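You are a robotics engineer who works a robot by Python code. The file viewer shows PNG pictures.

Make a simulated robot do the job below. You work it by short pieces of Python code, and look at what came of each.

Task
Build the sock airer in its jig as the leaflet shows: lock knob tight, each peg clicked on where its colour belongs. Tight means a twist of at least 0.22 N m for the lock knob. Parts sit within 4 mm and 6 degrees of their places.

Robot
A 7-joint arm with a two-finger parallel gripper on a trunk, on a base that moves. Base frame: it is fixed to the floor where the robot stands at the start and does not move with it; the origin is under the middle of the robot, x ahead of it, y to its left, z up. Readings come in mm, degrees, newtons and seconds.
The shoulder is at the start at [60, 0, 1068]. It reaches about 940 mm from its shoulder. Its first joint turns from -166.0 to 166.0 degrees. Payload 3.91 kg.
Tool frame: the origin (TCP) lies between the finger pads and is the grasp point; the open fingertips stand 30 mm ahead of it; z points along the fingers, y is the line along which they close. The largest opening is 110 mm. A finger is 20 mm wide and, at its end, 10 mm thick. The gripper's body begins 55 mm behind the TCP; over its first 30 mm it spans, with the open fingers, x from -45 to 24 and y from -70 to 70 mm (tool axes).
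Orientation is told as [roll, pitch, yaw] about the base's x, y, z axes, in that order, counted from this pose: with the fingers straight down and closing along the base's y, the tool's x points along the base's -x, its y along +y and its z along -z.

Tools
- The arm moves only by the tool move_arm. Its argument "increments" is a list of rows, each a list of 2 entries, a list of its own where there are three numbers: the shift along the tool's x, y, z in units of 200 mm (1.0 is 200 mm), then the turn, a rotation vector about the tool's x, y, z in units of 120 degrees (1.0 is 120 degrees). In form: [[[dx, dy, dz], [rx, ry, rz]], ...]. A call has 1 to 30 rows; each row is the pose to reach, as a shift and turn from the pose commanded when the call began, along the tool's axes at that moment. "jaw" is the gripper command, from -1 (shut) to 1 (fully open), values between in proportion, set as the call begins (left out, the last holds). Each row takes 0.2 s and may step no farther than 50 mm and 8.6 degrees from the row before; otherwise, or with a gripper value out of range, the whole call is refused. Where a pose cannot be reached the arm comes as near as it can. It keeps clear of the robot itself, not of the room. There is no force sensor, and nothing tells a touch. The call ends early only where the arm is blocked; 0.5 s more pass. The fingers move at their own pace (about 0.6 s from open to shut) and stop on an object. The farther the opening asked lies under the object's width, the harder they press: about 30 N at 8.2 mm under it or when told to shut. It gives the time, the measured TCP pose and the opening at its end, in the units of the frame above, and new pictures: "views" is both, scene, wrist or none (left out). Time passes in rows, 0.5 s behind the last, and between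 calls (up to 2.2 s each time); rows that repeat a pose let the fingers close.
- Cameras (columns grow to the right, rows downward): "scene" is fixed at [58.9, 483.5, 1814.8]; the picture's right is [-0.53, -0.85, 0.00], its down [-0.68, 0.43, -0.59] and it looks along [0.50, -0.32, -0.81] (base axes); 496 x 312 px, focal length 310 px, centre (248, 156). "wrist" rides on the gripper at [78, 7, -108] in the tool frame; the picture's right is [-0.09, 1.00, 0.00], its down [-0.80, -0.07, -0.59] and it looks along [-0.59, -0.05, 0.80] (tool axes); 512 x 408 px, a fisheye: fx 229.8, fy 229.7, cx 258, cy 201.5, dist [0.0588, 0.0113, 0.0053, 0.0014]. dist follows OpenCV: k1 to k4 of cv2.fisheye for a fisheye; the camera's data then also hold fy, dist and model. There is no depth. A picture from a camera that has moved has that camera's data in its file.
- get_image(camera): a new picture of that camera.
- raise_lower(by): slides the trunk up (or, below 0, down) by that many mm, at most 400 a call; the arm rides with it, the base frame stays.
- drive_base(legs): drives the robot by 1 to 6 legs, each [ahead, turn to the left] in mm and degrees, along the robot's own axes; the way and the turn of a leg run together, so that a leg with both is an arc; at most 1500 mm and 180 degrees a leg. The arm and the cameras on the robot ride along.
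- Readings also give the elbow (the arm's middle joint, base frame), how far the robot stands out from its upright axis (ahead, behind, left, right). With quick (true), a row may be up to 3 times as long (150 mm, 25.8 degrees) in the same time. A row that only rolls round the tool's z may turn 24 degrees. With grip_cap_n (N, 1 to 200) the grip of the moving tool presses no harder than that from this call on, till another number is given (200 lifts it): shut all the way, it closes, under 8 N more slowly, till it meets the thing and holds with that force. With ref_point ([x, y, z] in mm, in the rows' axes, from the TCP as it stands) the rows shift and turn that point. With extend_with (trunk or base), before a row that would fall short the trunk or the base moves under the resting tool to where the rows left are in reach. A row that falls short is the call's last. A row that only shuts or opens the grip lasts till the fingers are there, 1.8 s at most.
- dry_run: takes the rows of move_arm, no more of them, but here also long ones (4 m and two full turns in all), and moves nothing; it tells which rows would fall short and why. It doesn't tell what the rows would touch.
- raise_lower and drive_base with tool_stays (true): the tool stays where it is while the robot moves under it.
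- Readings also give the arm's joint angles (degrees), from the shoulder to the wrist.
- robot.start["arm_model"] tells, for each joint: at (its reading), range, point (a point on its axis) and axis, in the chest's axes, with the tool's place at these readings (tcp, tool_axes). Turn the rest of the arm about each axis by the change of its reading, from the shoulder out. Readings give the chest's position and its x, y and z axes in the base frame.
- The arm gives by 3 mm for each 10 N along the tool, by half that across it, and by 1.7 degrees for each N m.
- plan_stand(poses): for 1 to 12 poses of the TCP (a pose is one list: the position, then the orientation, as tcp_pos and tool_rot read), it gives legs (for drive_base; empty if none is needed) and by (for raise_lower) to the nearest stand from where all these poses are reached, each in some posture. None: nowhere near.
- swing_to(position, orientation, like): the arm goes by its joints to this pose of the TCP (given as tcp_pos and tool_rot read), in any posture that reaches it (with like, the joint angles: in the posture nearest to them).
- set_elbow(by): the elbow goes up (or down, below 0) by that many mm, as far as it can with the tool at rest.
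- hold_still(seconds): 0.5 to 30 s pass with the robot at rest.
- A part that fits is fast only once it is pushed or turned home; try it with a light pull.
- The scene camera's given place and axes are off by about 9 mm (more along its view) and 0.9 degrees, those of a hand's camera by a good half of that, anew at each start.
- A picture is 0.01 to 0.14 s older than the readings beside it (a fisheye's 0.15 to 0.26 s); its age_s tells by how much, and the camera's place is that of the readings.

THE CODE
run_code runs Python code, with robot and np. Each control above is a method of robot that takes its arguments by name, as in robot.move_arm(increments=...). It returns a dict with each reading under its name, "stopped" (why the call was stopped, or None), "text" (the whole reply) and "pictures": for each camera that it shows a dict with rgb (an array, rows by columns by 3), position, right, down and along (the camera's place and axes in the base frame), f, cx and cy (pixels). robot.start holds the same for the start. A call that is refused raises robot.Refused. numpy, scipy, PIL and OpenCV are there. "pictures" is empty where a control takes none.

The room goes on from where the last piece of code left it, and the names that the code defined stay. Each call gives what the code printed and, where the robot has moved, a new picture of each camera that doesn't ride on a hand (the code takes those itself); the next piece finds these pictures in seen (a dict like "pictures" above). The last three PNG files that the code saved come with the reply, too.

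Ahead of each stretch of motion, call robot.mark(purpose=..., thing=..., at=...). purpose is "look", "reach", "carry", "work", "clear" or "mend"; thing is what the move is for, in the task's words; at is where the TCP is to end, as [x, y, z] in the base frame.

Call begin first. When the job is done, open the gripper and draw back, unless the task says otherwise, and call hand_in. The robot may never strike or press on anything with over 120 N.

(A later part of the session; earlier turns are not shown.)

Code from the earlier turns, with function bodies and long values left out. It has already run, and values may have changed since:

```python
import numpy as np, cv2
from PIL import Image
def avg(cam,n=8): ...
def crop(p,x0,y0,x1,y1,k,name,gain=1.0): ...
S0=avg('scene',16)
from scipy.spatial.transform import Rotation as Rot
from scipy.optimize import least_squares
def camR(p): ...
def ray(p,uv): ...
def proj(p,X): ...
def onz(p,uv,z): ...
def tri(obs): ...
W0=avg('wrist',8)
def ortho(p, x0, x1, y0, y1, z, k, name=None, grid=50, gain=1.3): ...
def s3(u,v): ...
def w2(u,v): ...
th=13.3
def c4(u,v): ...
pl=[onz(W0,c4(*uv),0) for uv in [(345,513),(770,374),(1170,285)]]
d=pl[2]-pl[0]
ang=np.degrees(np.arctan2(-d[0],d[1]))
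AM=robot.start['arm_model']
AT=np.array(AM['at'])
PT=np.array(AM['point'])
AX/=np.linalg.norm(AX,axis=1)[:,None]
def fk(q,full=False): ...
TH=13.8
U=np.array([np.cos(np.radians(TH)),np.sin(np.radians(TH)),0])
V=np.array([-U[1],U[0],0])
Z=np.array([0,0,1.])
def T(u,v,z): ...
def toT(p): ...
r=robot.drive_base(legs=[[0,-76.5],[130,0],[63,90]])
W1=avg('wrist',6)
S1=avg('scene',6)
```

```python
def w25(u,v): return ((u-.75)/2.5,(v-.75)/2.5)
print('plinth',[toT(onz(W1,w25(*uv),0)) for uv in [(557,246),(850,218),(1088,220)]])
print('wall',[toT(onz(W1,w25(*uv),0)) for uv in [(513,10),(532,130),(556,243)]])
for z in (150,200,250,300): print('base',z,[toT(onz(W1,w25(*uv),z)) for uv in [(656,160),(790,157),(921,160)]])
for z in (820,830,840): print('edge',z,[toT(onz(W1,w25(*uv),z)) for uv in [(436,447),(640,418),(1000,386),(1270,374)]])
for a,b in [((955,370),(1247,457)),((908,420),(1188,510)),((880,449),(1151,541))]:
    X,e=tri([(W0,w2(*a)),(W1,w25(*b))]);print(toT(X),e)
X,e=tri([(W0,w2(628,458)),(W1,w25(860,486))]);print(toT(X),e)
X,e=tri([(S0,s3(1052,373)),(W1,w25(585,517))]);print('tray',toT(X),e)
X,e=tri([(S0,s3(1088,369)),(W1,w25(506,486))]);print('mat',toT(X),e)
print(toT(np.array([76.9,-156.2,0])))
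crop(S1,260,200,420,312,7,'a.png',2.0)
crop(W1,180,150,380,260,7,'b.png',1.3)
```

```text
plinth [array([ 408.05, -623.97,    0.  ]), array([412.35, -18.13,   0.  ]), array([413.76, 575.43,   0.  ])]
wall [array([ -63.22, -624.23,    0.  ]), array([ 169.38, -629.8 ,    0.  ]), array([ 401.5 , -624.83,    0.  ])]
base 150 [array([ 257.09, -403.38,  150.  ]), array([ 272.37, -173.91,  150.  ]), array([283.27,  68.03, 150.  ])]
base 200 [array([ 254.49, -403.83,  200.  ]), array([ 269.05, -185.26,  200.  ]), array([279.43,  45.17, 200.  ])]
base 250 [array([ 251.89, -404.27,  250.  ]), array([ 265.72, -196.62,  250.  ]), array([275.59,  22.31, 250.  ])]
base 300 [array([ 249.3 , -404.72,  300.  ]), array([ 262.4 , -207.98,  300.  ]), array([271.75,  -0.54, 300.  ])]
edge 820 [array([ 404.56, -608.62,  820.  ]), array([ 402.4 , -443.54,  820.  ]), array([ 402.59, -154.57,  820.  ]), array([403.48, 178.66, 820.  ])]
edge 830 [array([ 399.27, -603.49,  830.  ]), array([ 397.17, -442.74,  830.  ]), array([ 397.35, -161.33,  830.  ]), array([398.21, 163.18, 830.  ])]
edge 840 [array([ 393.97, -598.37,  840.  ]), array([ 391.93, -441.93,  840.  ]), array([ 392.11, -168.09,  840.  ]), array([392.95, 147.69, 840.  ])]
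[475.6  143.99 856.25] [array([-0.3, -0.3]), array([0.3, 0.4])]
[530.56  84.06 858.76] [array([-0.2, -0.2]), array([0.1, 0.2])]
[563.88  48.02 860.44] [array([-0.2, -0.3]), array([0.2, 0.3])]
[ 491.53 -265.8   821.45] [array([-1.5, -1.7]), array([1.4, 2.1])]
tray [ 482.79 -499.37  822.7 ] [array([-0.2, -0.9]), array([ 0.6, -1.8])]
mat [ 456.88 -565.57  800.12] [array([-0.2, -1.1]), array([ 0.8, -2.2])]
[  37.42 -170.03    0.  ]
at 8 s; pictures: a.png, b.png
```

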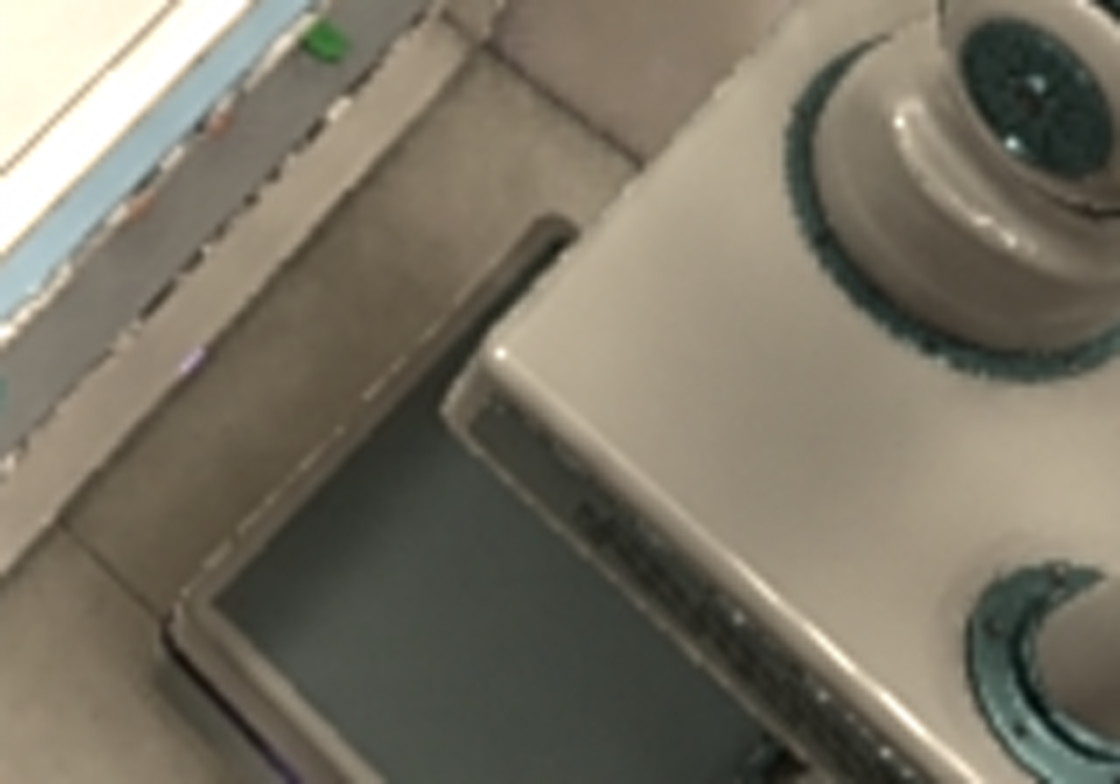

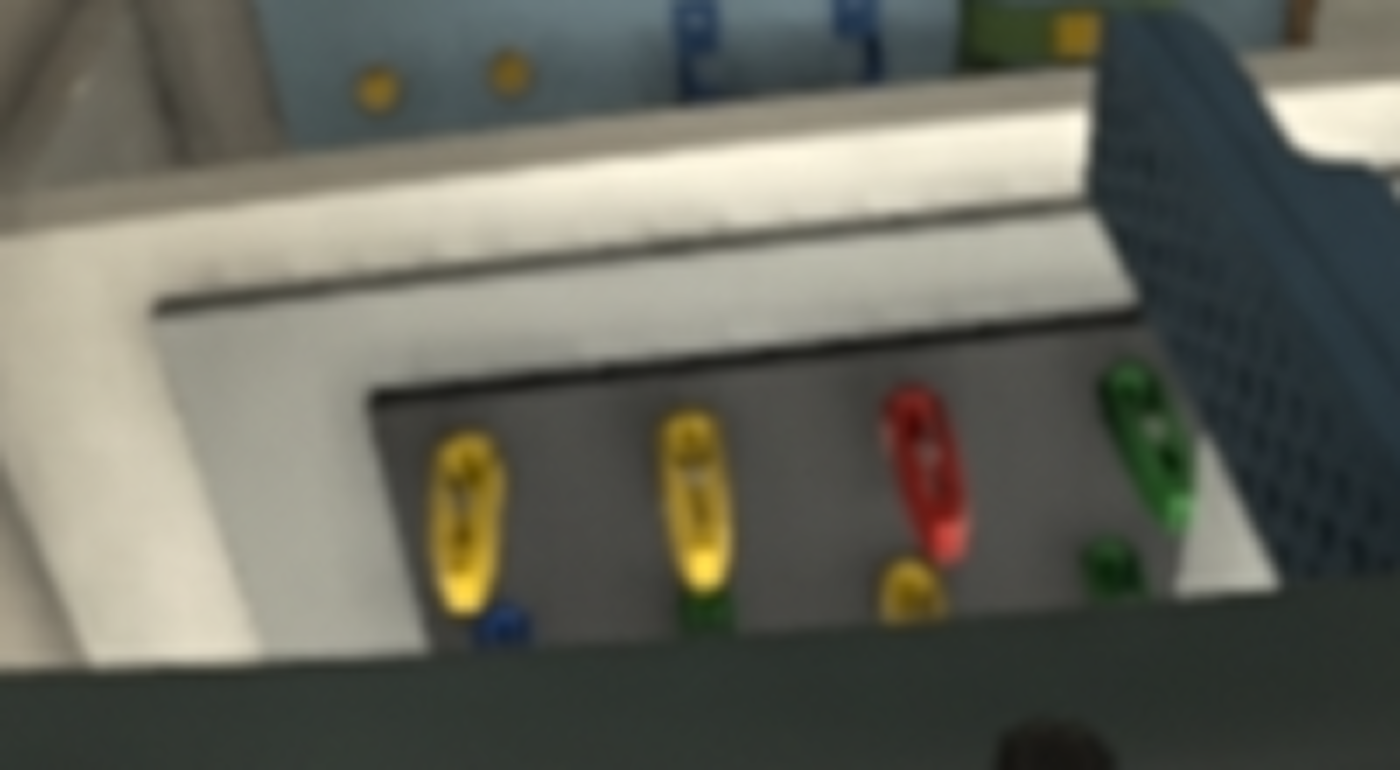

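```python
robot.mark(purpose='reach',thing='white arm',at=[float(x) for x in T(140+252,-172-242,1094)])
r=robot.drive_base(legs=[[103,2.3]])
print(r['text'])
W2=avg('wrist',6); S2=avg('scene',6)
crop(W2,0,0,512,408,2.5,'a.png',1.3)
print(toT(np.array(r['robot x, y, heading'][:2]+[0])))
```

```text
time_s: 9.8
tcp_pos: [479.9, -310.2, 1092.9]
tool_rot: [0.0, 0.0, 13.7]
finger_gap: 109.9
joint angles: [14.0, -8.7, -34.0, 128.7, -5.7, 58.7, -44.7]
elbow: [209.2, -142.6, 1448.1]
trunk travel left (down, up): [-513.0, 97.0]
robot x, y, heading: [174.7, -135.0, 13.7]
stands out: [311.0, 250.0, 258.0, 311.0]
chest position: [177.8, -136.0, 1067.9]
chest axes: [[0.9716, 0.2368, -0.0004], [-0.2368, 0.9716, 0.0], [0.0004, 0.0001, 1.0]]
[ 137.46 -172.77    0.  ]
at 10 s; pictures: scene, a.png
```

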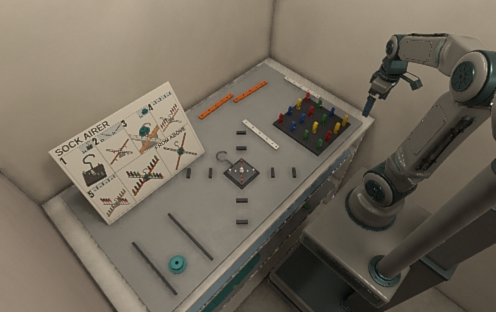

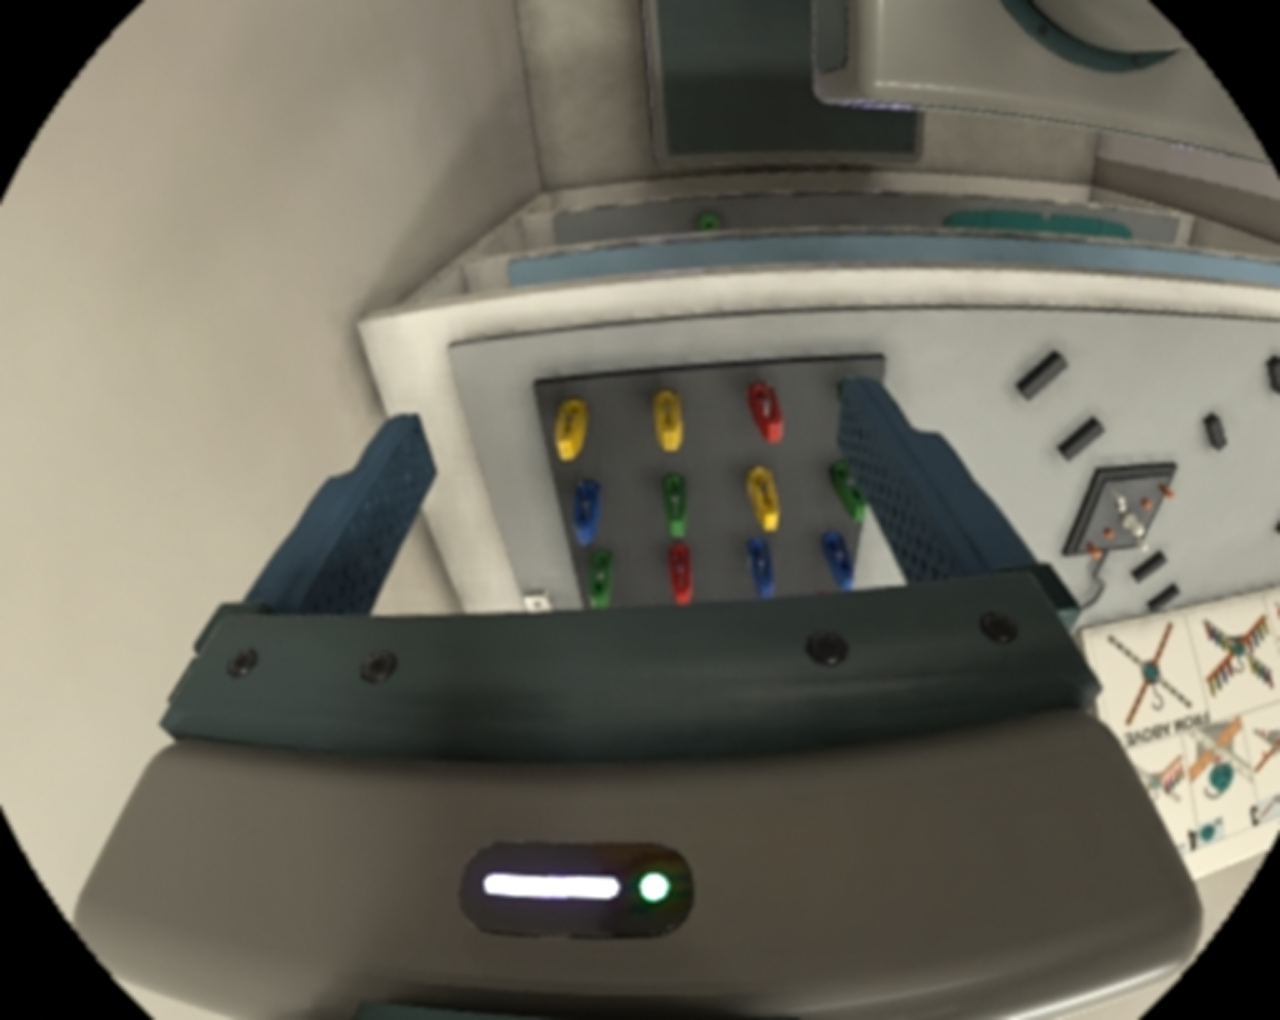

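```python
RT=np.array([U,V,Z]).T
R0=np.diag([-1.,1,-1])
def Rread(rpy): return Rot.from_euler('xyz',rpy,degrees=True).as_matrix()@R0
def RY(yaw,roll=0,pitch=0): return Rot.from_euler('z',yaw,degrees=True).as_matrix()@Rot.from_euler('xy',[roll,pitch],degrees=True).as_matrix()@R0
def rpy(R): return Rot.from_matrix(R@R0.T).as_euler('xyz',degrees=True)
def readT(r): return RT.T@np.array(r['tcp_pos']),RT.T@Rread(r['tool_rot'])
for W,pos,rot in [(W0,[252.4,-241.8,1094.2],[-.1,0,0]),(W1,[372.2,-345.2,1094.6],[-.1,0,11.4]),(W2,r['tcp_pos'],r['tool_rot'])]:
    R=Rread(rot); print(R.T@(W['position']-np.array(pos)), np.round((R.T@camR(W)).T,4).tolist())
# estimate of the commanded pose: same pose in the chest as at the start
print(readT(r)[0],rpy(readT(r)[1]))
print(r.keys())
print(robot.hold_still.__doc__)
print(robot.get_image(camera='wrist').keys())
```

```text
[  76.5     8.11 -107.61] [[-0.0889, 0.996, -0.0026], [-0.7999, -0.0729, -0.5957], [-0.5935, -0.0509, 0.8032]]
[  77.04    7.8  -107.31] [[-0.0875, 0.9962, -0.0008], [-0.8006, -0.0709, -0.595], [-0.5928, -0.0514, 0.8037]]
[  78.26    7.04 -108.4 ] [[-0.0883, 0.9961, -0.0005], [-0.8006, -0.0713, -0.5949], [-0.5926, -0.0521, 0.8038]]
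[ 392.05 -415.72 1092.9 ] [ 0.   0.  -0.1]
dict_keys(['stopped', 'text', 'time_s', 'tcp_pos', 'tool_rot', 'finger_gap', 'joint angles', 'elbow', 'trunk travel left (down, up)', 'robot x, y, heading', 'stands out', 'chest position', 'chest axes', 'pictures'])
None
dict_keys(['stopped', 'text', 'taken', 'pictures'])
at 10 s; pictures: none, as the robot has not moved
```

```python
from scipy.spatial.transform import Slerp
CP=np.array([77.5,7.4,-107.8])
_R=np.array([[-0.0882,0.9961,-0.0012],[-0.8004,-0.0717,-0.5952],[-0.593,-0.0515,0.8036]]).T
_u,_,_v=np.linalg.svd(_R); CR=_u@_v
class St: pass
st=St(); st.P=np.array([392.05,-415.7,1093.6]); st.R=RY(-0.1); st.log=[]; st.views=[]; st.last=r; st.jaw=1.0
def camT(p):
    q=dict(p)
    for k in ('position','right','down','along'): q[k]=RT.T@np.array(p[k],float)
    return q
def mkrows(poses):
    return [[[float(x) for x in st.R.T@(P-st.P)/200],[float(x) for x in np.degrees(Rot.from_matrix(st.R.T@R).as_rotvec())/120]] for P,R in poses]
def path(wps,vmax=40.,wmax=7.5,rollmax=20.,blend=25.,endv=None,acc=18.):
    """wps: list of (P,R). Smooth polyline with rounded corners, eased ends. Rotation is spread by segment."""
    Ps=[st.P]+[np.array(w[0],float) for w in wps]; Rs=[st.R]+[w[1] for w in wps]
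    dense=[];cost=[]
    for i in range(len(wps)):
        rv=Rot.from_matrix(Rs[i].T@Rs[i+1]).as_rotvec(); a=np.degrees(np.linalg.norm(rv))
        pure=np.degrees(np.hypot(rv[0],rv[1]))<0.02
        L=max(np.linalg.norm(Ps[i+1]-Ps[i]),a/wmax*vmax,1e-3)
        n=max(int(np.ceil(L/0.5)),1)
        for j in range(n):
            t=(j+1)/n; dense.append((Ps[i]+(Ps[i+1]-Ps[i])*t,Rs[i]@Rot.from_rotvec(rv*t).as_matrix())); cost.append(L/n)
    s=np.concatenate([[0],np.cumsum(cost)]); DP=np.array([st.P]+[d[0] for d in dense]); DR=[st.R]+[d[1] for d in dense]
    Ltot=s[-1]
    def at(x):
        h=min(blend,x,Ltot-x)
        xs=np.linspace(x-h,x+h,21)
        P=np.array([np.interp(xs,s,DP[:,k]).mean() for k in range(3)])
        return P,DR[int(np.clip(np.searchsorted(s,x),0,len(DR)-1))]
    n=1
    e=acc if endv is None else endv
    while True:
        v=np.array([min(vmax,acc*(i+1),e+acc*(n-1-i)) for i in range(n)])
        if v.sum()>=Ltot: break
        n+=1
    xs=np.cumsum(v*Ltot/v.sum()); out=[at(x) for x in xs[:-1]]+[(Ps[-1],Rs[-1])]
    return out
def run(poses,jaw=None,cap=None,show=True,**kw):
    for k in range(0,len(poses),30):
        ch=poses[k:k+30]; a=dict(increments=mkrows(ch),**kw)
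        if jaw is not None: a['jaw']=float(jaw); st.jaw=jaw
        if cap is not None: a['grip_cap_n']=cap
        r=robot.move_arm(**a); st.last=r
        st.P,st.R=np.array(ch[-1][0],float),ch[-1][1]
        P,R=readT(r); st.log.append((st.P.copy(),st.R.copy(),P,R,r['joint angles'],r['finger_gap']))
        if show or r['stopped']: print('t%.1f n%d'%(r['time_s'],len(ch)),'cmd',st.P,rpy(st.R),'err',P-st.P,np.degrees(Rot.from_matrix(R@st.R.T).as_rotvec()),'gap',r['finger_gap'],'q',r['joint angles'],'trunk',r['trunk travel left (down, up)'][1])
        if r['stopped']: print('STOPPED',r['stopped'],r['text']); raise RuntimeError('stopped')
    return r
def go(wps,jaw=None,cap=None,hold=0,**kw):
    ps=path(wps,**kw); return run(ps+[ps[-1]]*hold,jaw,cap)
def dry(wps,**kw):
    ps=path(wps,**kw); print(len(ps)); 
    if len(ps)>30: ps=ps[1::2]+[ps[-1]]
    print(robot.dry_run(increments=mkrows(ps))['text'])
def gap2jaw(g): return g/55.-1
def mark(purpose,thing,P): robot.mark(purpose=purpose,thing=thing,at=[float(x) for x in RT@np.array(P,float)])
def snap(n=6):
    robot.get_image(camera='wrist')
    p=camT(avg('wrist',n)); p['cmd']=(st.P.copy(),st.R.copy()); p['read']=readT(st.last); p['gap']=st.last['finger_gap']; p['id']=len(st.views); p['rgb']=p['rgb'].astype(np.float32)
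    st.views.append(p)
    Rt=camR(p)@CR.T; Pt=p['position']-Rt@CP; p['fromcam']=(Pt,Rt)
    print('view',p['id'],'cam-implied err',Pt-st.P,np.degrees(Rot.from_matrix(Rt@st.R.T).as_rotvec()))
    return p
W2T=camT(W2); Rt=camR(W2T)@CR.T; print(W2T['position']-Rt@CP,rpy(Rt))
wp=[([650,-195,985],RY(-3))]
dry(wp)
mark('reach','white arm',[690,-195,865])
go(wp,jaw=gap2jaw(60))
p=snap(); crop(p,0,0,512,408,2.5,'a.png',1.2)
```

```text
[ 391.24 -416.16 1093.47] [-0.04  0.03 -0.1 ]
11
every row is in reach
t12.5 n11 cmd [ 650. -195.  985.] [ 0.  0. -3.] err [0.42 0.23 0.4 ] [-0.19  0.11  0.1 ] gap 59.7 q [-7.5, 21.9, -12.1, 112.8, 6.0, 46.0, -5.0] trunk 97.0
view 0 cam-implied err [ 1.25 -0.31  0.62] [-0.22  0.09  0.12]
at 13 s; pictures: scene, a.png
```

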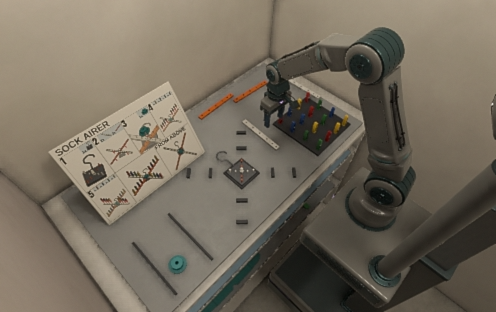

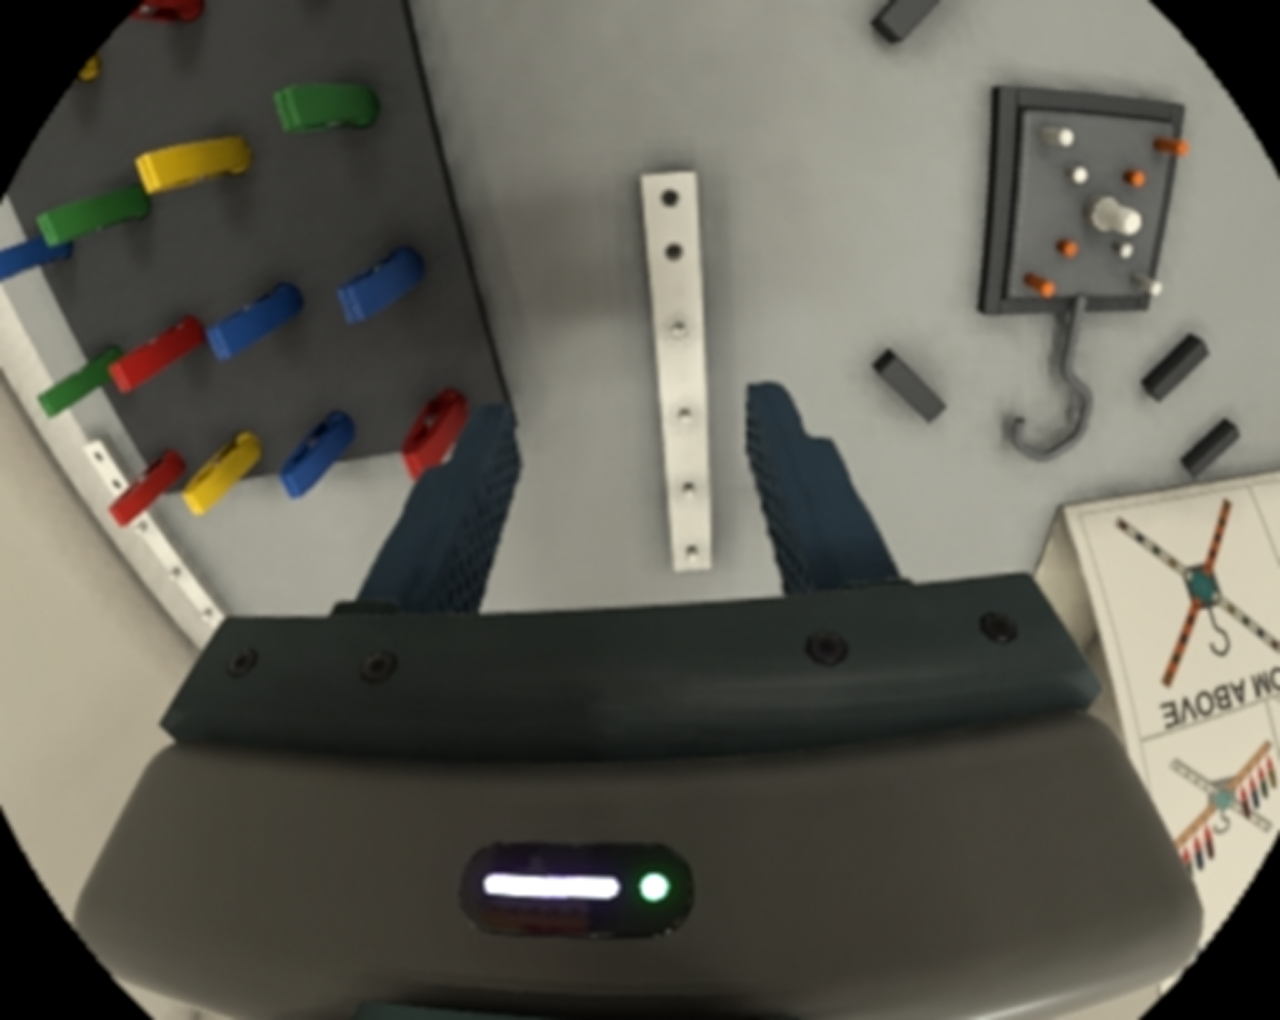

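```python
def zoom(p,x0,y0,x1,y1,k,name,gain=1.2,pts=None,step=10,gamma=1.0,ret=False):
    im=p['rgb'][y0:y1,x0:x1].astype(np.float32)
    im=255*np.clip(im*gain/255,0,1)**gamma
    im=cv2.resize(im,None,fx=k,fy=k,interpolation=cv2.INTER_CUBIC)
    im=np.ascontiguousarray(np.clip(im,0,255).astype(np.uint8))
    f=lambda u,v:(int(round((u-x0+.5)*k-.5)),int(round((v-y0+.5)*k-.5)))
    if step:
        for u in range(-(-x0//step)*step,x1,step):
            c=f(u,0)[0]; cv2.line(im,(c,0),(c,8),(255,0,255),1); cv2.putText(im,str(u),(c-12,20),0,0.38,(255,0,255),1)
        for v in range(-(-y0//step)*step,y1,step):
            c=f(0,v)[1]; cv2.line(im,(0,c),(8,c),(255,0,255),1); cv2.putText(im,str(v),(10,c+4),0,0.38,(255,0,255),1)
    if pts is not None:
        for u,v in np.array(pts).reshape(-1,2): cv2.drawMarker(im,f(u,v),(0,255,255),cv2.MARKER_CROSS,7,1)
    if ret: return im
    Image.fromarray(im).save(name)
V0=st.views[0]
zoom(V0,380,25,490,135,10,'a.png')
zoom(V0,170,60,350,250,6,'b.png',1.2,gamma=0.7)
zoom(V0,0,0,200,220,5,'c.png',1.4,gamma=0.8)
```

```text
at 13 s; pictures: a.png, b.png, c.png
```

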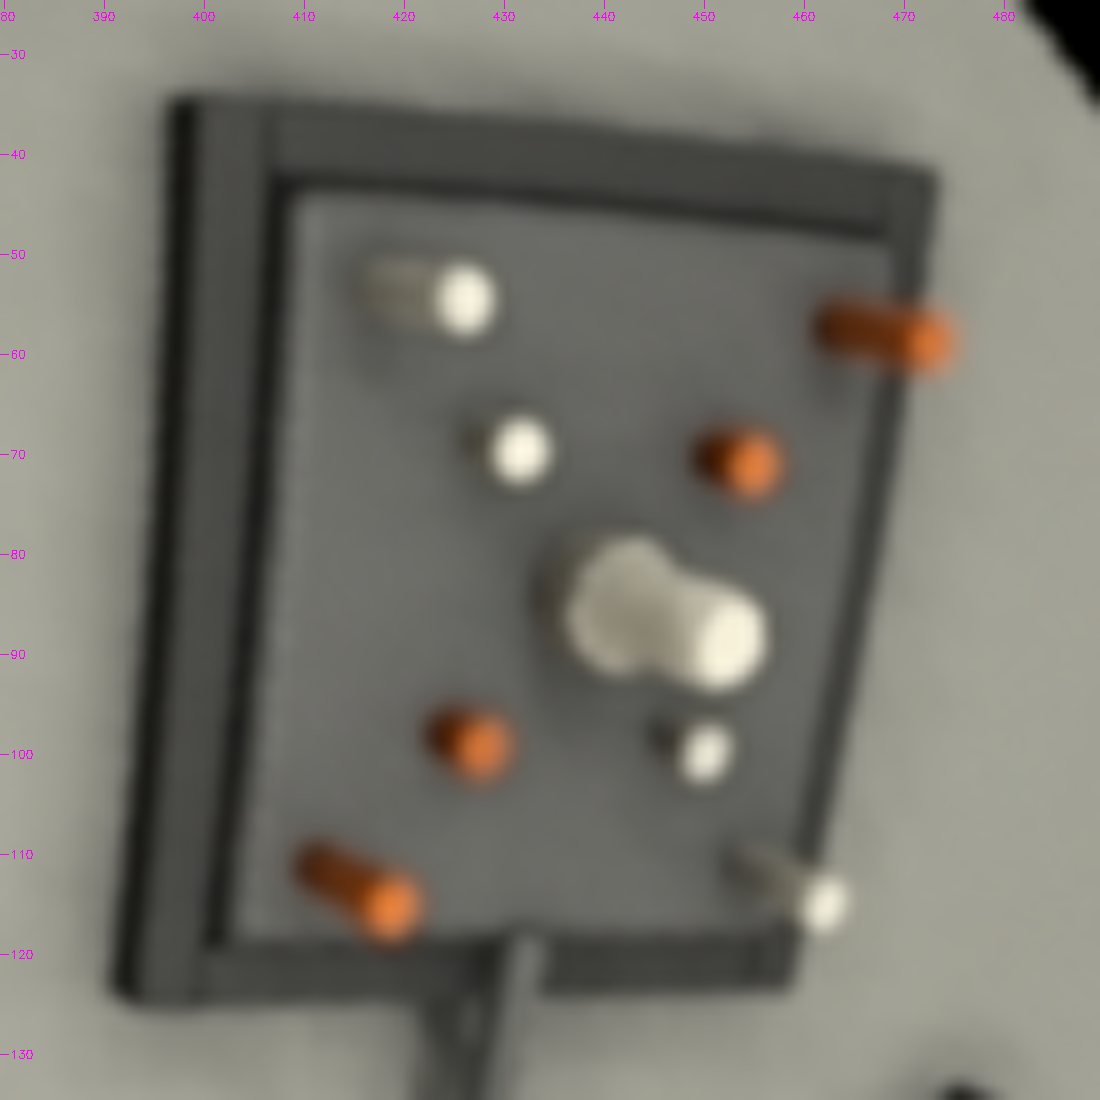

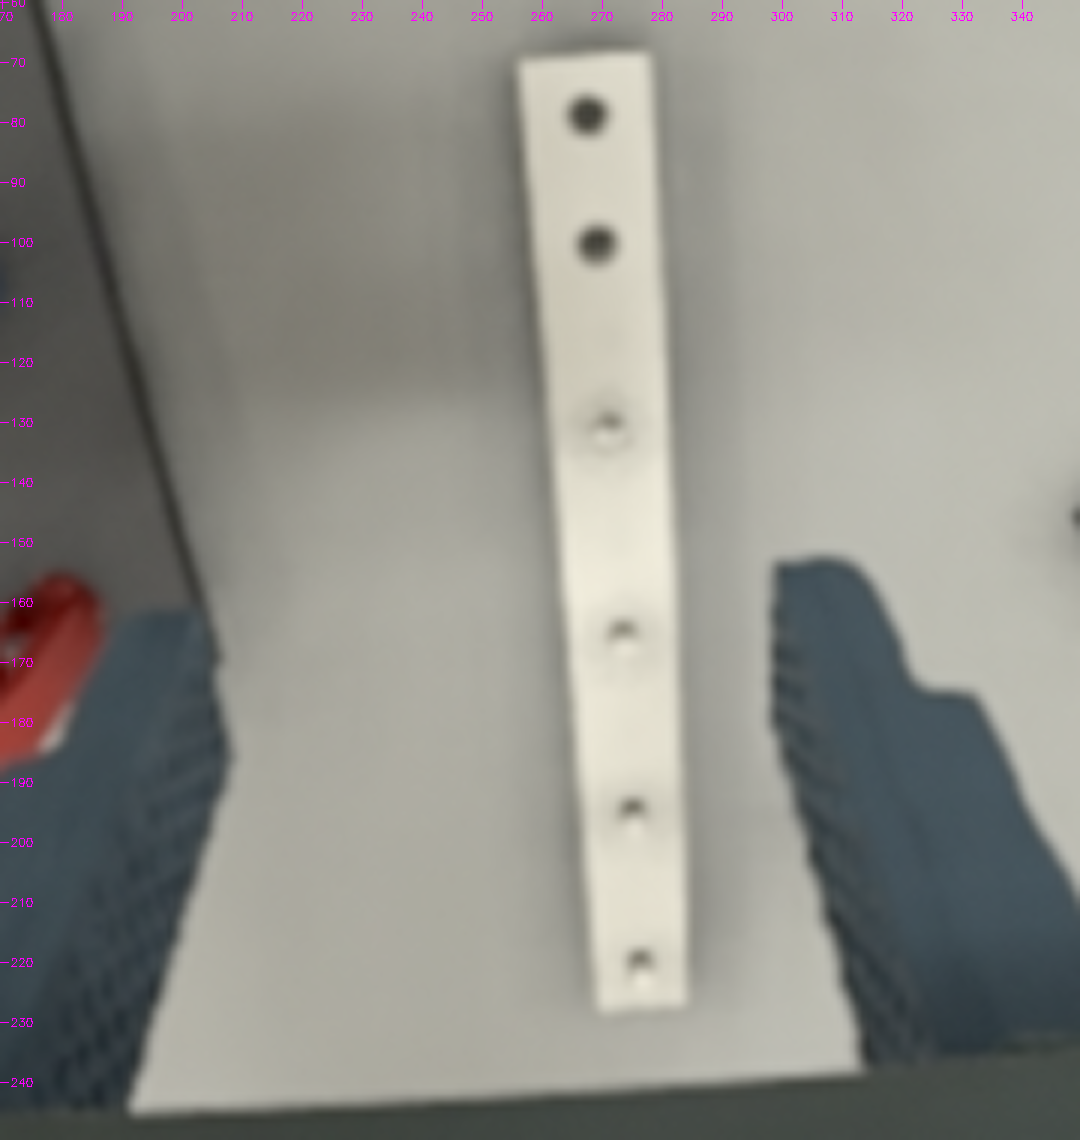

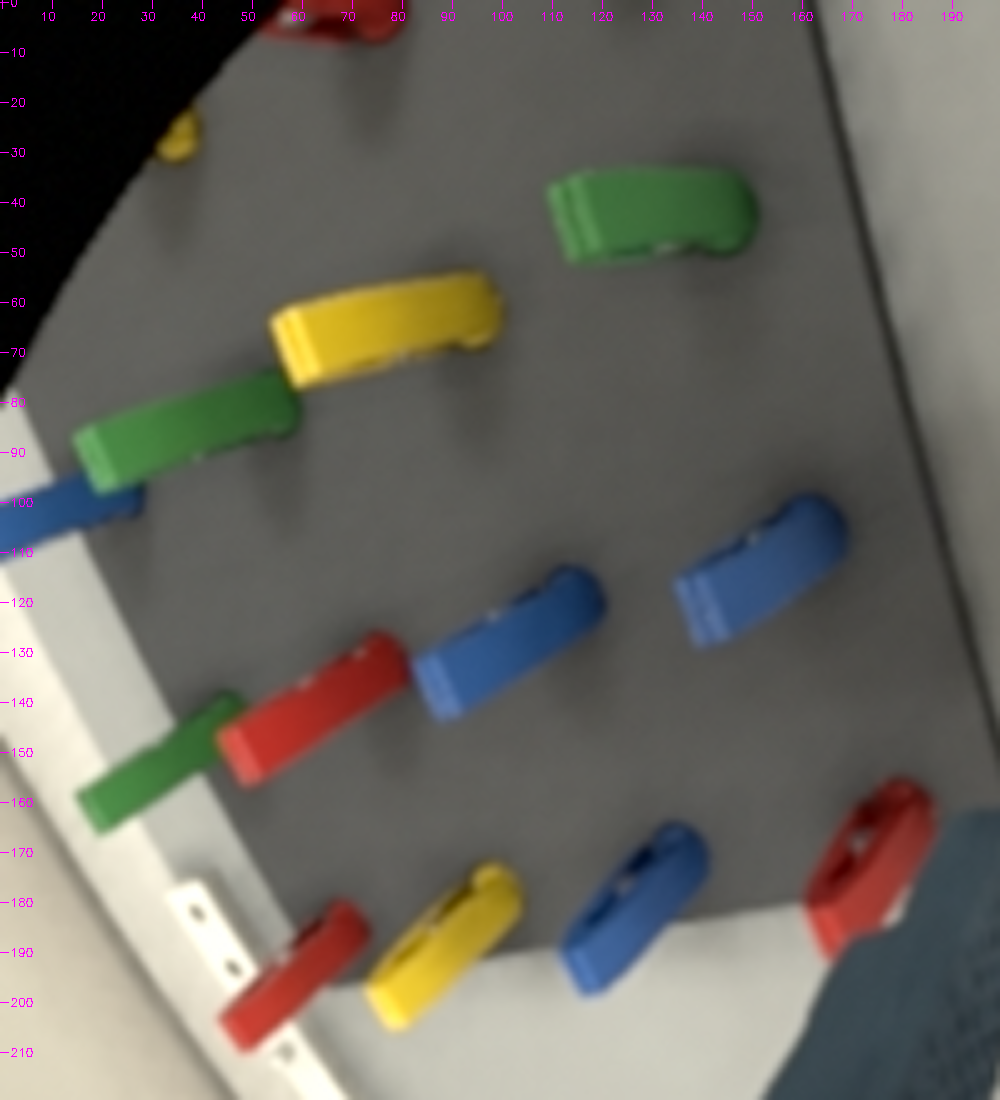

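```python
zoom(W2,415,175,485,245,14,'a.png')
zoom(W2,195,130,365,250,7,'b.png')
zoom(W2,130,140,380,250,5,'c.png',gamma=0.6)
```

```text
at 13 s; pictures: a.png, b.png, c.png
```

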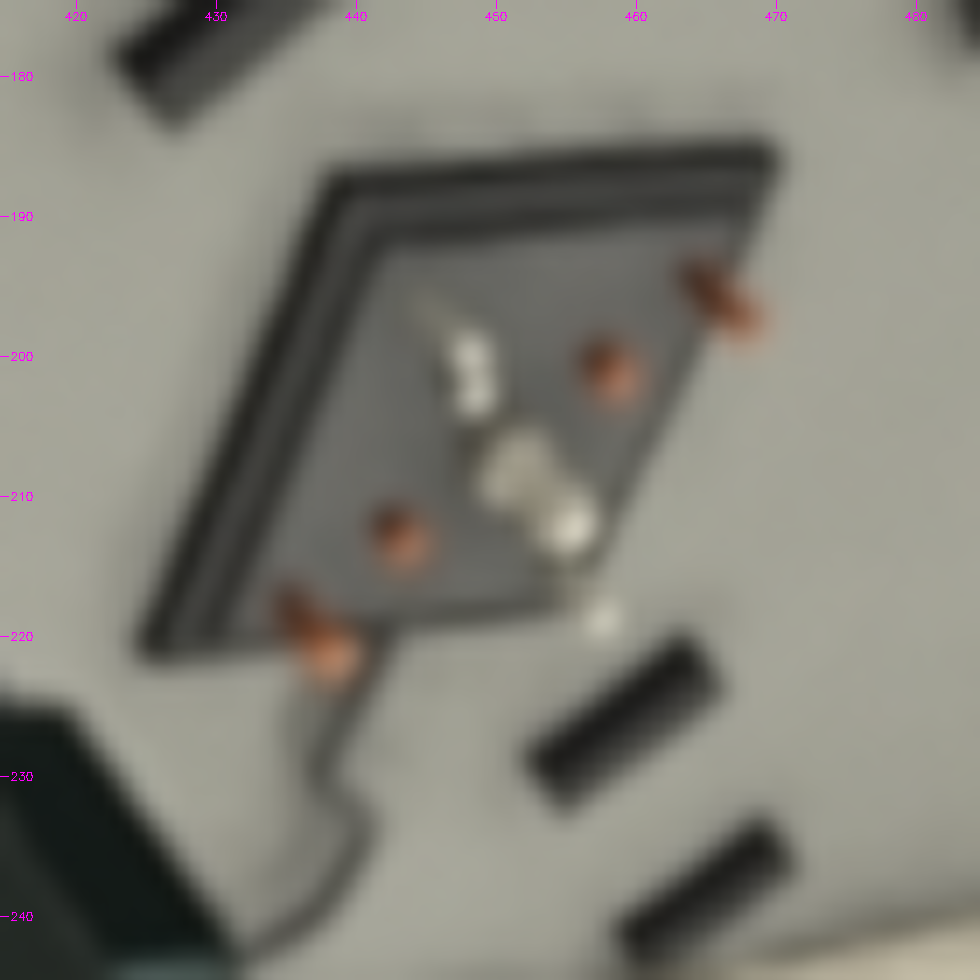

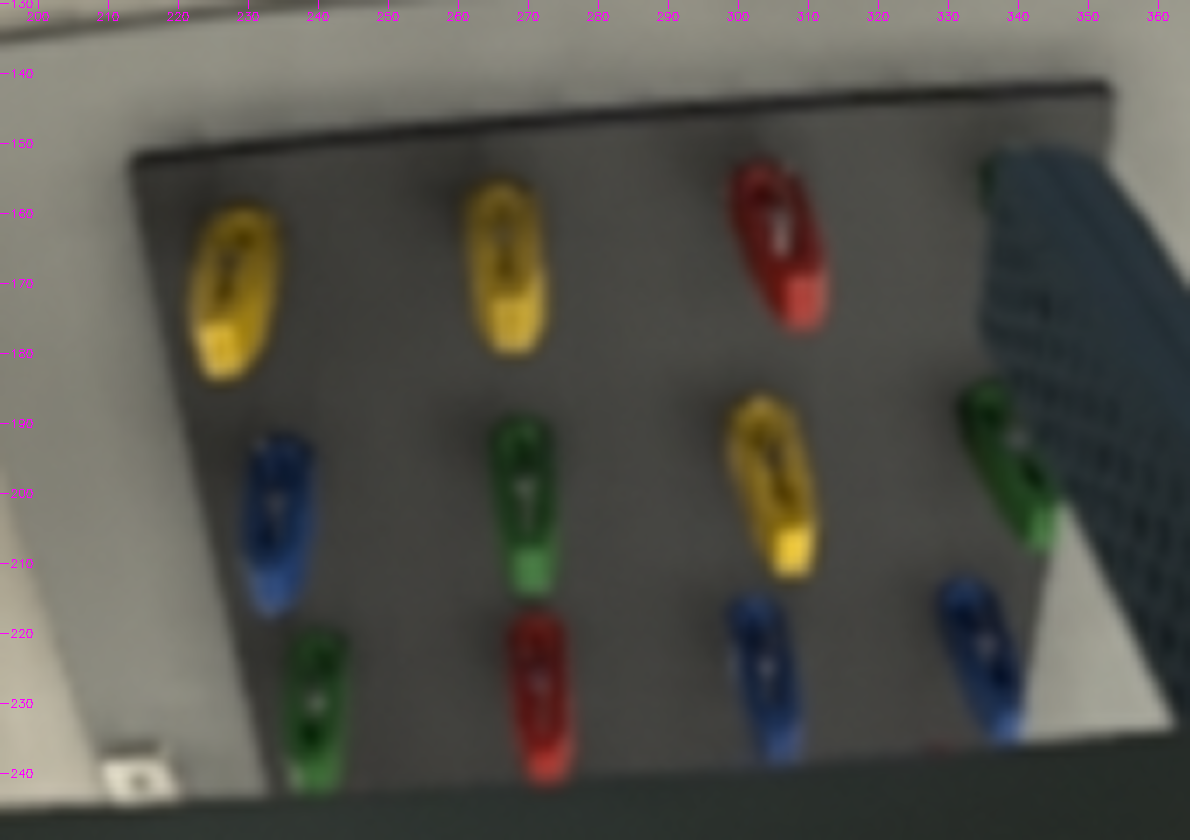

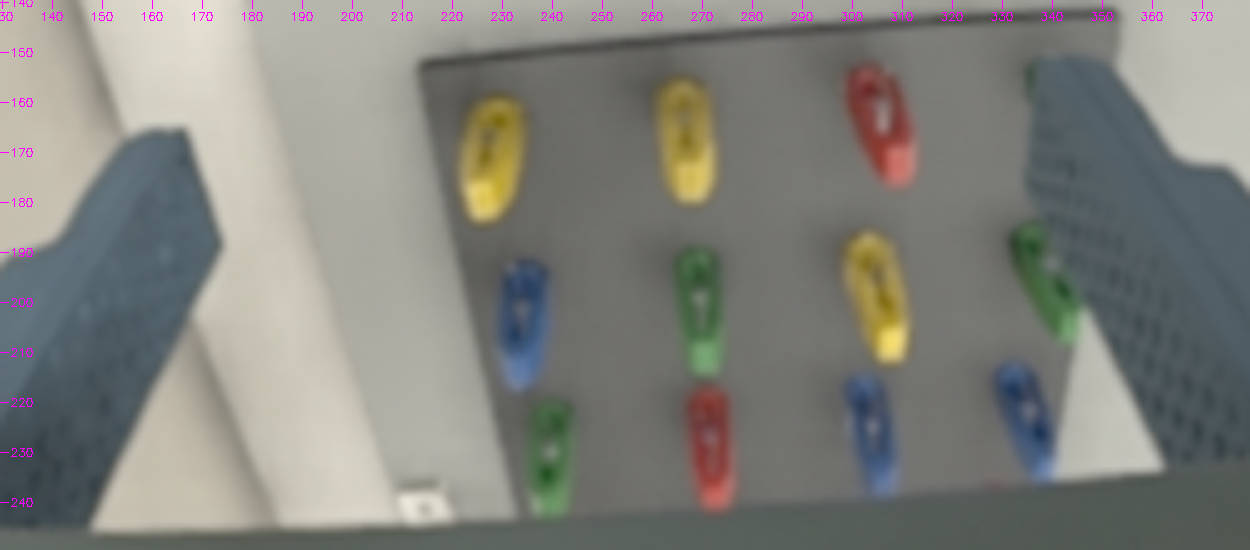

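```python
W2T['cmd']=(np.array([392.05,-415.7,1093.6]),RY(-0.1)); W2T['read']=(np.array([392.05,-415.72,1092.9]),RY(-0.1)); _Rt=camR(W2T)@CR.T; W2T['fromcam']=(W2T['position']-_Rt@CP,_Rt); W2T['id']='W2'
VW={'W2':W2T,0:V0}
K=dict(f=229.8,fy=229.7,cx=258.,cy=201.5,dist=np.array([0.0588,0.0113,0.0053,0.0014]))
def fish(c):
    r=np.maximum(np.hypot(c[...,0],c[...,1]),1e-9); t=np.arctan2(r,c[...,2]); k=K['dist']
    td=t*(1+k[0]*t**2+k[1]*t**4+k[2]*t**6+k[3]*t**8)
    return np.stack([K['cx']+K['f']*td*c[...,0]/r,K['cy']+K['fy']*td*c[...,1]/r],-1)
def prior_pose(p):
    P=(p['cmd'][0]+p['read'][0]+p['fromcam'][0])/3
    R=Rot.from_matrix(np.array([p['cmd'][1],p['read'][1],p['fromcam'][1]])).mean().as_matrix()
    return P,R
OBS=[] # (view,name,u,v,sigma)
def add(view,d,s=0.4):
    for n,uv in d.items():
        OBS[:]=[o for o in OBS if not(o[0]==view and o[1]==n)]
        OBS.append((view,n,uv[0],uv[1],s))
FING=[((10,-54.95,30),(166.7,165.3)),((-10,-54.95,30),(174.0,188.5)),((10,54.95,30),(337.3,151.0)),((-10,54.95,30),(334.5,178.5)),
((10,-29.9,30),(203.5,161.0)),((-10,-29.9,30),(208.5,186.0)),((10,29.9,30),(298.7,153.5)),((-10,29.9,30),(298.0,180.0))]
add(0,dict(wNo=(426.0,54.5),wNi=(431.6,69.6),wFi=(450.2,99.9),wFo=(461.8,114.8),oNo=(472.4,58.8),oNi=(455,71),oFi=(427.7,99.2),oFo=(418.5,115.2),stud=(452.5,88.5),farw0=(38.9,181.9)))
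add('W2',dict(wNo=(448.1,199.8),wNi=(448.5,203.0),wFo=(457.5,218.8),oNo=(467.8,197.4),oNi=(458.7,201.8),oFi=(443.6,213.6),oFo=(438.3,221.4),stud=(455.2,212.1),farw0=(214.4,241.0)))
cal=St(); cal.CP=CP.copy(); cal.CR=CR.copy(); cal.X={}; cal.pose={}
def bundle(extra=None,verbose=True,sp=0.5,sr=0.12,fs=0.8):
    from collections import Counter
    cnt=Counter(o[1] for o in OBS); names=[n for n in cnt if cnt[n]>=2]
    obs=[o for o in OBS if o[1] in names]; views=list(dict.fromkeys(o[0] for o in obs))
    pri={v:prior_pose(VW[v]) for v in views}
    X0=[]
    for n in names: X0.append(cal.X[n] if n in cal.X else tri([(VW[o[0]],(o[2],o[3])) for o in obs if o[1]==n])[0])
    x0=np.concatenate([np.zeros(6+6*len(views)),np.ravel(X0)])
    vi=np.array([views.index(o[0]) for o in obs]); ni=np.array([names.index(o[1]) for o in obs]); uv=np.array([o[2:4] for o in obs]); sg=np.array([o[4] for o in obs])
    P0=np.array([pri[v][0] for v in views]); Rp=np.array([pri[v][1] for v in views])
    FX=np.array([f[0] for f in FING],float); FU=np.array([f[1] for f in FING])
    def unpack(x):
        cp=CP+x[:3]; cr=Rot.from_rotvec(np.radians(x[3:6])).as_matrix()@CR
        d=x[6:6+6*len(views)].reshape(-1,6); X=x[6+6*len(views):].reshape(-1,3)
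        return cp,cr,P0+d[:,:3],Rot.from_rotvec(np.radians(d[:,3:])).as_matrix()@Rp,X,d
    def res(x,parts=False):
        cp,cr,P,R,X,d=unpack(x)
        t=np.einsum('nij,ni->nj',R[vi],X[ni]-P[vi]); e=fish((t-cp)@cr)-uv
        ef=fish((FX-cp)@cr)-FU
        out=[(e/sg[:,None]).ravel(),(ef/fs).ravel(),x[:3]/4,x[3:6]/0.5,(d[:,:3]/sp).ravel(),(d[:,3:]/sr).ravel()]
        if extra: out.append(np.array(extra(dict(zip(names,X))),float))
        return (e,ef) if parts else np.concatenate(out)
    s=least_squares(res,x0,loss='soft_l1',f_scale=2.0)
    cp,cr,P,R,X,d=unpack(s.x); e,ef=res(s.x,True)
    cov=np.linalg.inv(s.jac.T@s.jac); sd=np.sqrt(np.diag(cov))
    cal.CP,cal.CR=cp,cr; cal.X.update(dict(zip(names,X))); cal.pose.update({v:(P[i],R[i]) for i,v in enumerate(views)})
    print('mount',s.x[:6],'sd',sd[:6],'rms',np.sqrt((e**2).mean()),'fing',np.sqrt((ef**2).mean()))
    if verbose:
        for i,v in enumerate(views): print(' view',v,d[i],'vs cmd',P[i]-VW[v]['cmd'][0])
        for i,n in enumerate(names): print(' ',n,X[i],sd[6+6*len(views)+3*i:][:3],cnt[n])
        print(ef.ravel())
    for o,ee in zip(obs,e):
        if np.abs(ee).max()>2.5*o[4]: print('  outlier',o[:2],ee)
def C(p,pose=None):
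    """calibrated camera dict"""
    P,R=pose if pose is not None else cal.pose.get(p['id'],None) or prior_pose(p)
    q=dict(p); q['position']=P+R@cal.CP; M=R@cal.CR; q['right'],q['down'],q['along']=M.T
    return q
bundle()
for uv in [(267.6,78.7),(269.2,100.2),(271.2,131.2),(273.6,165.8),(275.2,195.5),(276.5,221),(256.2,69.2),(278,68.2),(269,228.3),(284.3,227)]:
    print(uv,onz(C(V0),uv,cal.X['farw0'][2]))
```

```text
mount [-6.42  2.14  8.74 -0.08 -0.29 -0.41] sd [0.78 0.76 0.74 0.29 0.31 0.18] rms 0.06262151432630679 fing 0.5589646064816186
 view 0 [-0.01  0.   -0.01 -0.   -0.    0.  ] vs cmd [ 0.55 -0.02  0.33]
 view W2 [ 0.01 -0.    0.01  0.   -0.   -0.01] vs cmd [-0.26 -0.16 -0.26]
  wNo [586.78 -25.24 875.48] [1.12 2.3  2.82] 2
  wNi [601.27 -11.7  869.16] [1.2  2.61 3.07] 2
  wFo [646.1   34.65 876.68] [1.72 4.03 3.79] 2
  oNo [586.05  36.08 874.32] [1.28 3.14 3.06] 2
  oNi [600.74  19.52 869.07] [1.28 3.07 3.19] 2
  oFi [632.02 -10.83 868.47] [1.4  2.94 3.44] 2
  oFo [647.13 -25.16 876.04] [1.55 2.88 3.53] 2
  stud [616.58   5.75 884.25] [1.29 3.12 3.22] 2
  farw0 [ 668.36 -527.61  856.59] [1.78 1.44 2.39] 2
[ 0.02 -0.89  0.87  1.1   0.01  0.17 -0.14 -0.25 -0.52 -0.56  0.59  0.75 -0.44 -0.51 -0.1   0.42]
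(267.6, 78.7) [ 607.64 -176.08  856.59]
(269.2, 100.2) [ 628.66 -176.99  856.59]
(271.2, 131.2) [ 661.09 -178.55  856.59]
(273.6, 165.8) [ 701.84 -180.11  856.59]
(275.2, 195.5) [ 742.63 -182.01  856.59]
(276.5, 221) [ 784.16 -183.87  856.59]
(256.2, 69.2) [ 597.37 -185.47  856.59]
(278, 68.2) [ 598.87 -165.35  856.59]
(269, 228.3) [ 796.07 -195.09  856.59]
(284.3, 227) [ 796.55 -174.19  856.59]
at 13 s; pictures: none, as the robot has not moved
```

```python
add(0,dict(b1h0=(267.6,78.7),b1h1=(269.2,100.2)),0.3)
add(0,dict(b1c0=(256.2,69.2),b1c1=(278,68.2),b1c2=(269,228.3),b1c3=(284.3,227)),0.5)
mark('reach','white arm',[678,-179.3,880])
go([([678,-179.3,915],RY(-2.5))],jaw=gap2jaw(44))
V1=snap(); VW[1]=V1; crop(V1,0,0,512,408,2.5,'a.png',1.2)
zoom(V1,190,10,330,250,5,'b.png',1.2,gamma=0.7)
zoom(V1,400,0,512,130,8,'c.png')
```

```text
t13.9 n4 cmd [ 678.  -179.3  915. ] [ 0.   0.  -2.5] err [-0.78  0.6   0.4 ] [ 0.2  -0.11  0.1 ] gap 44.7 q [-7.1, 31.9, -9.6, 110.2, 8.5, 38.4, -5.5] trunk 97.0
view 1 cam-implied err [-0.27  0.32  1.33] [ 0.05 -0.03  0.16]
at 14 s; pictures: scene, a.png, b.png, c.png
```

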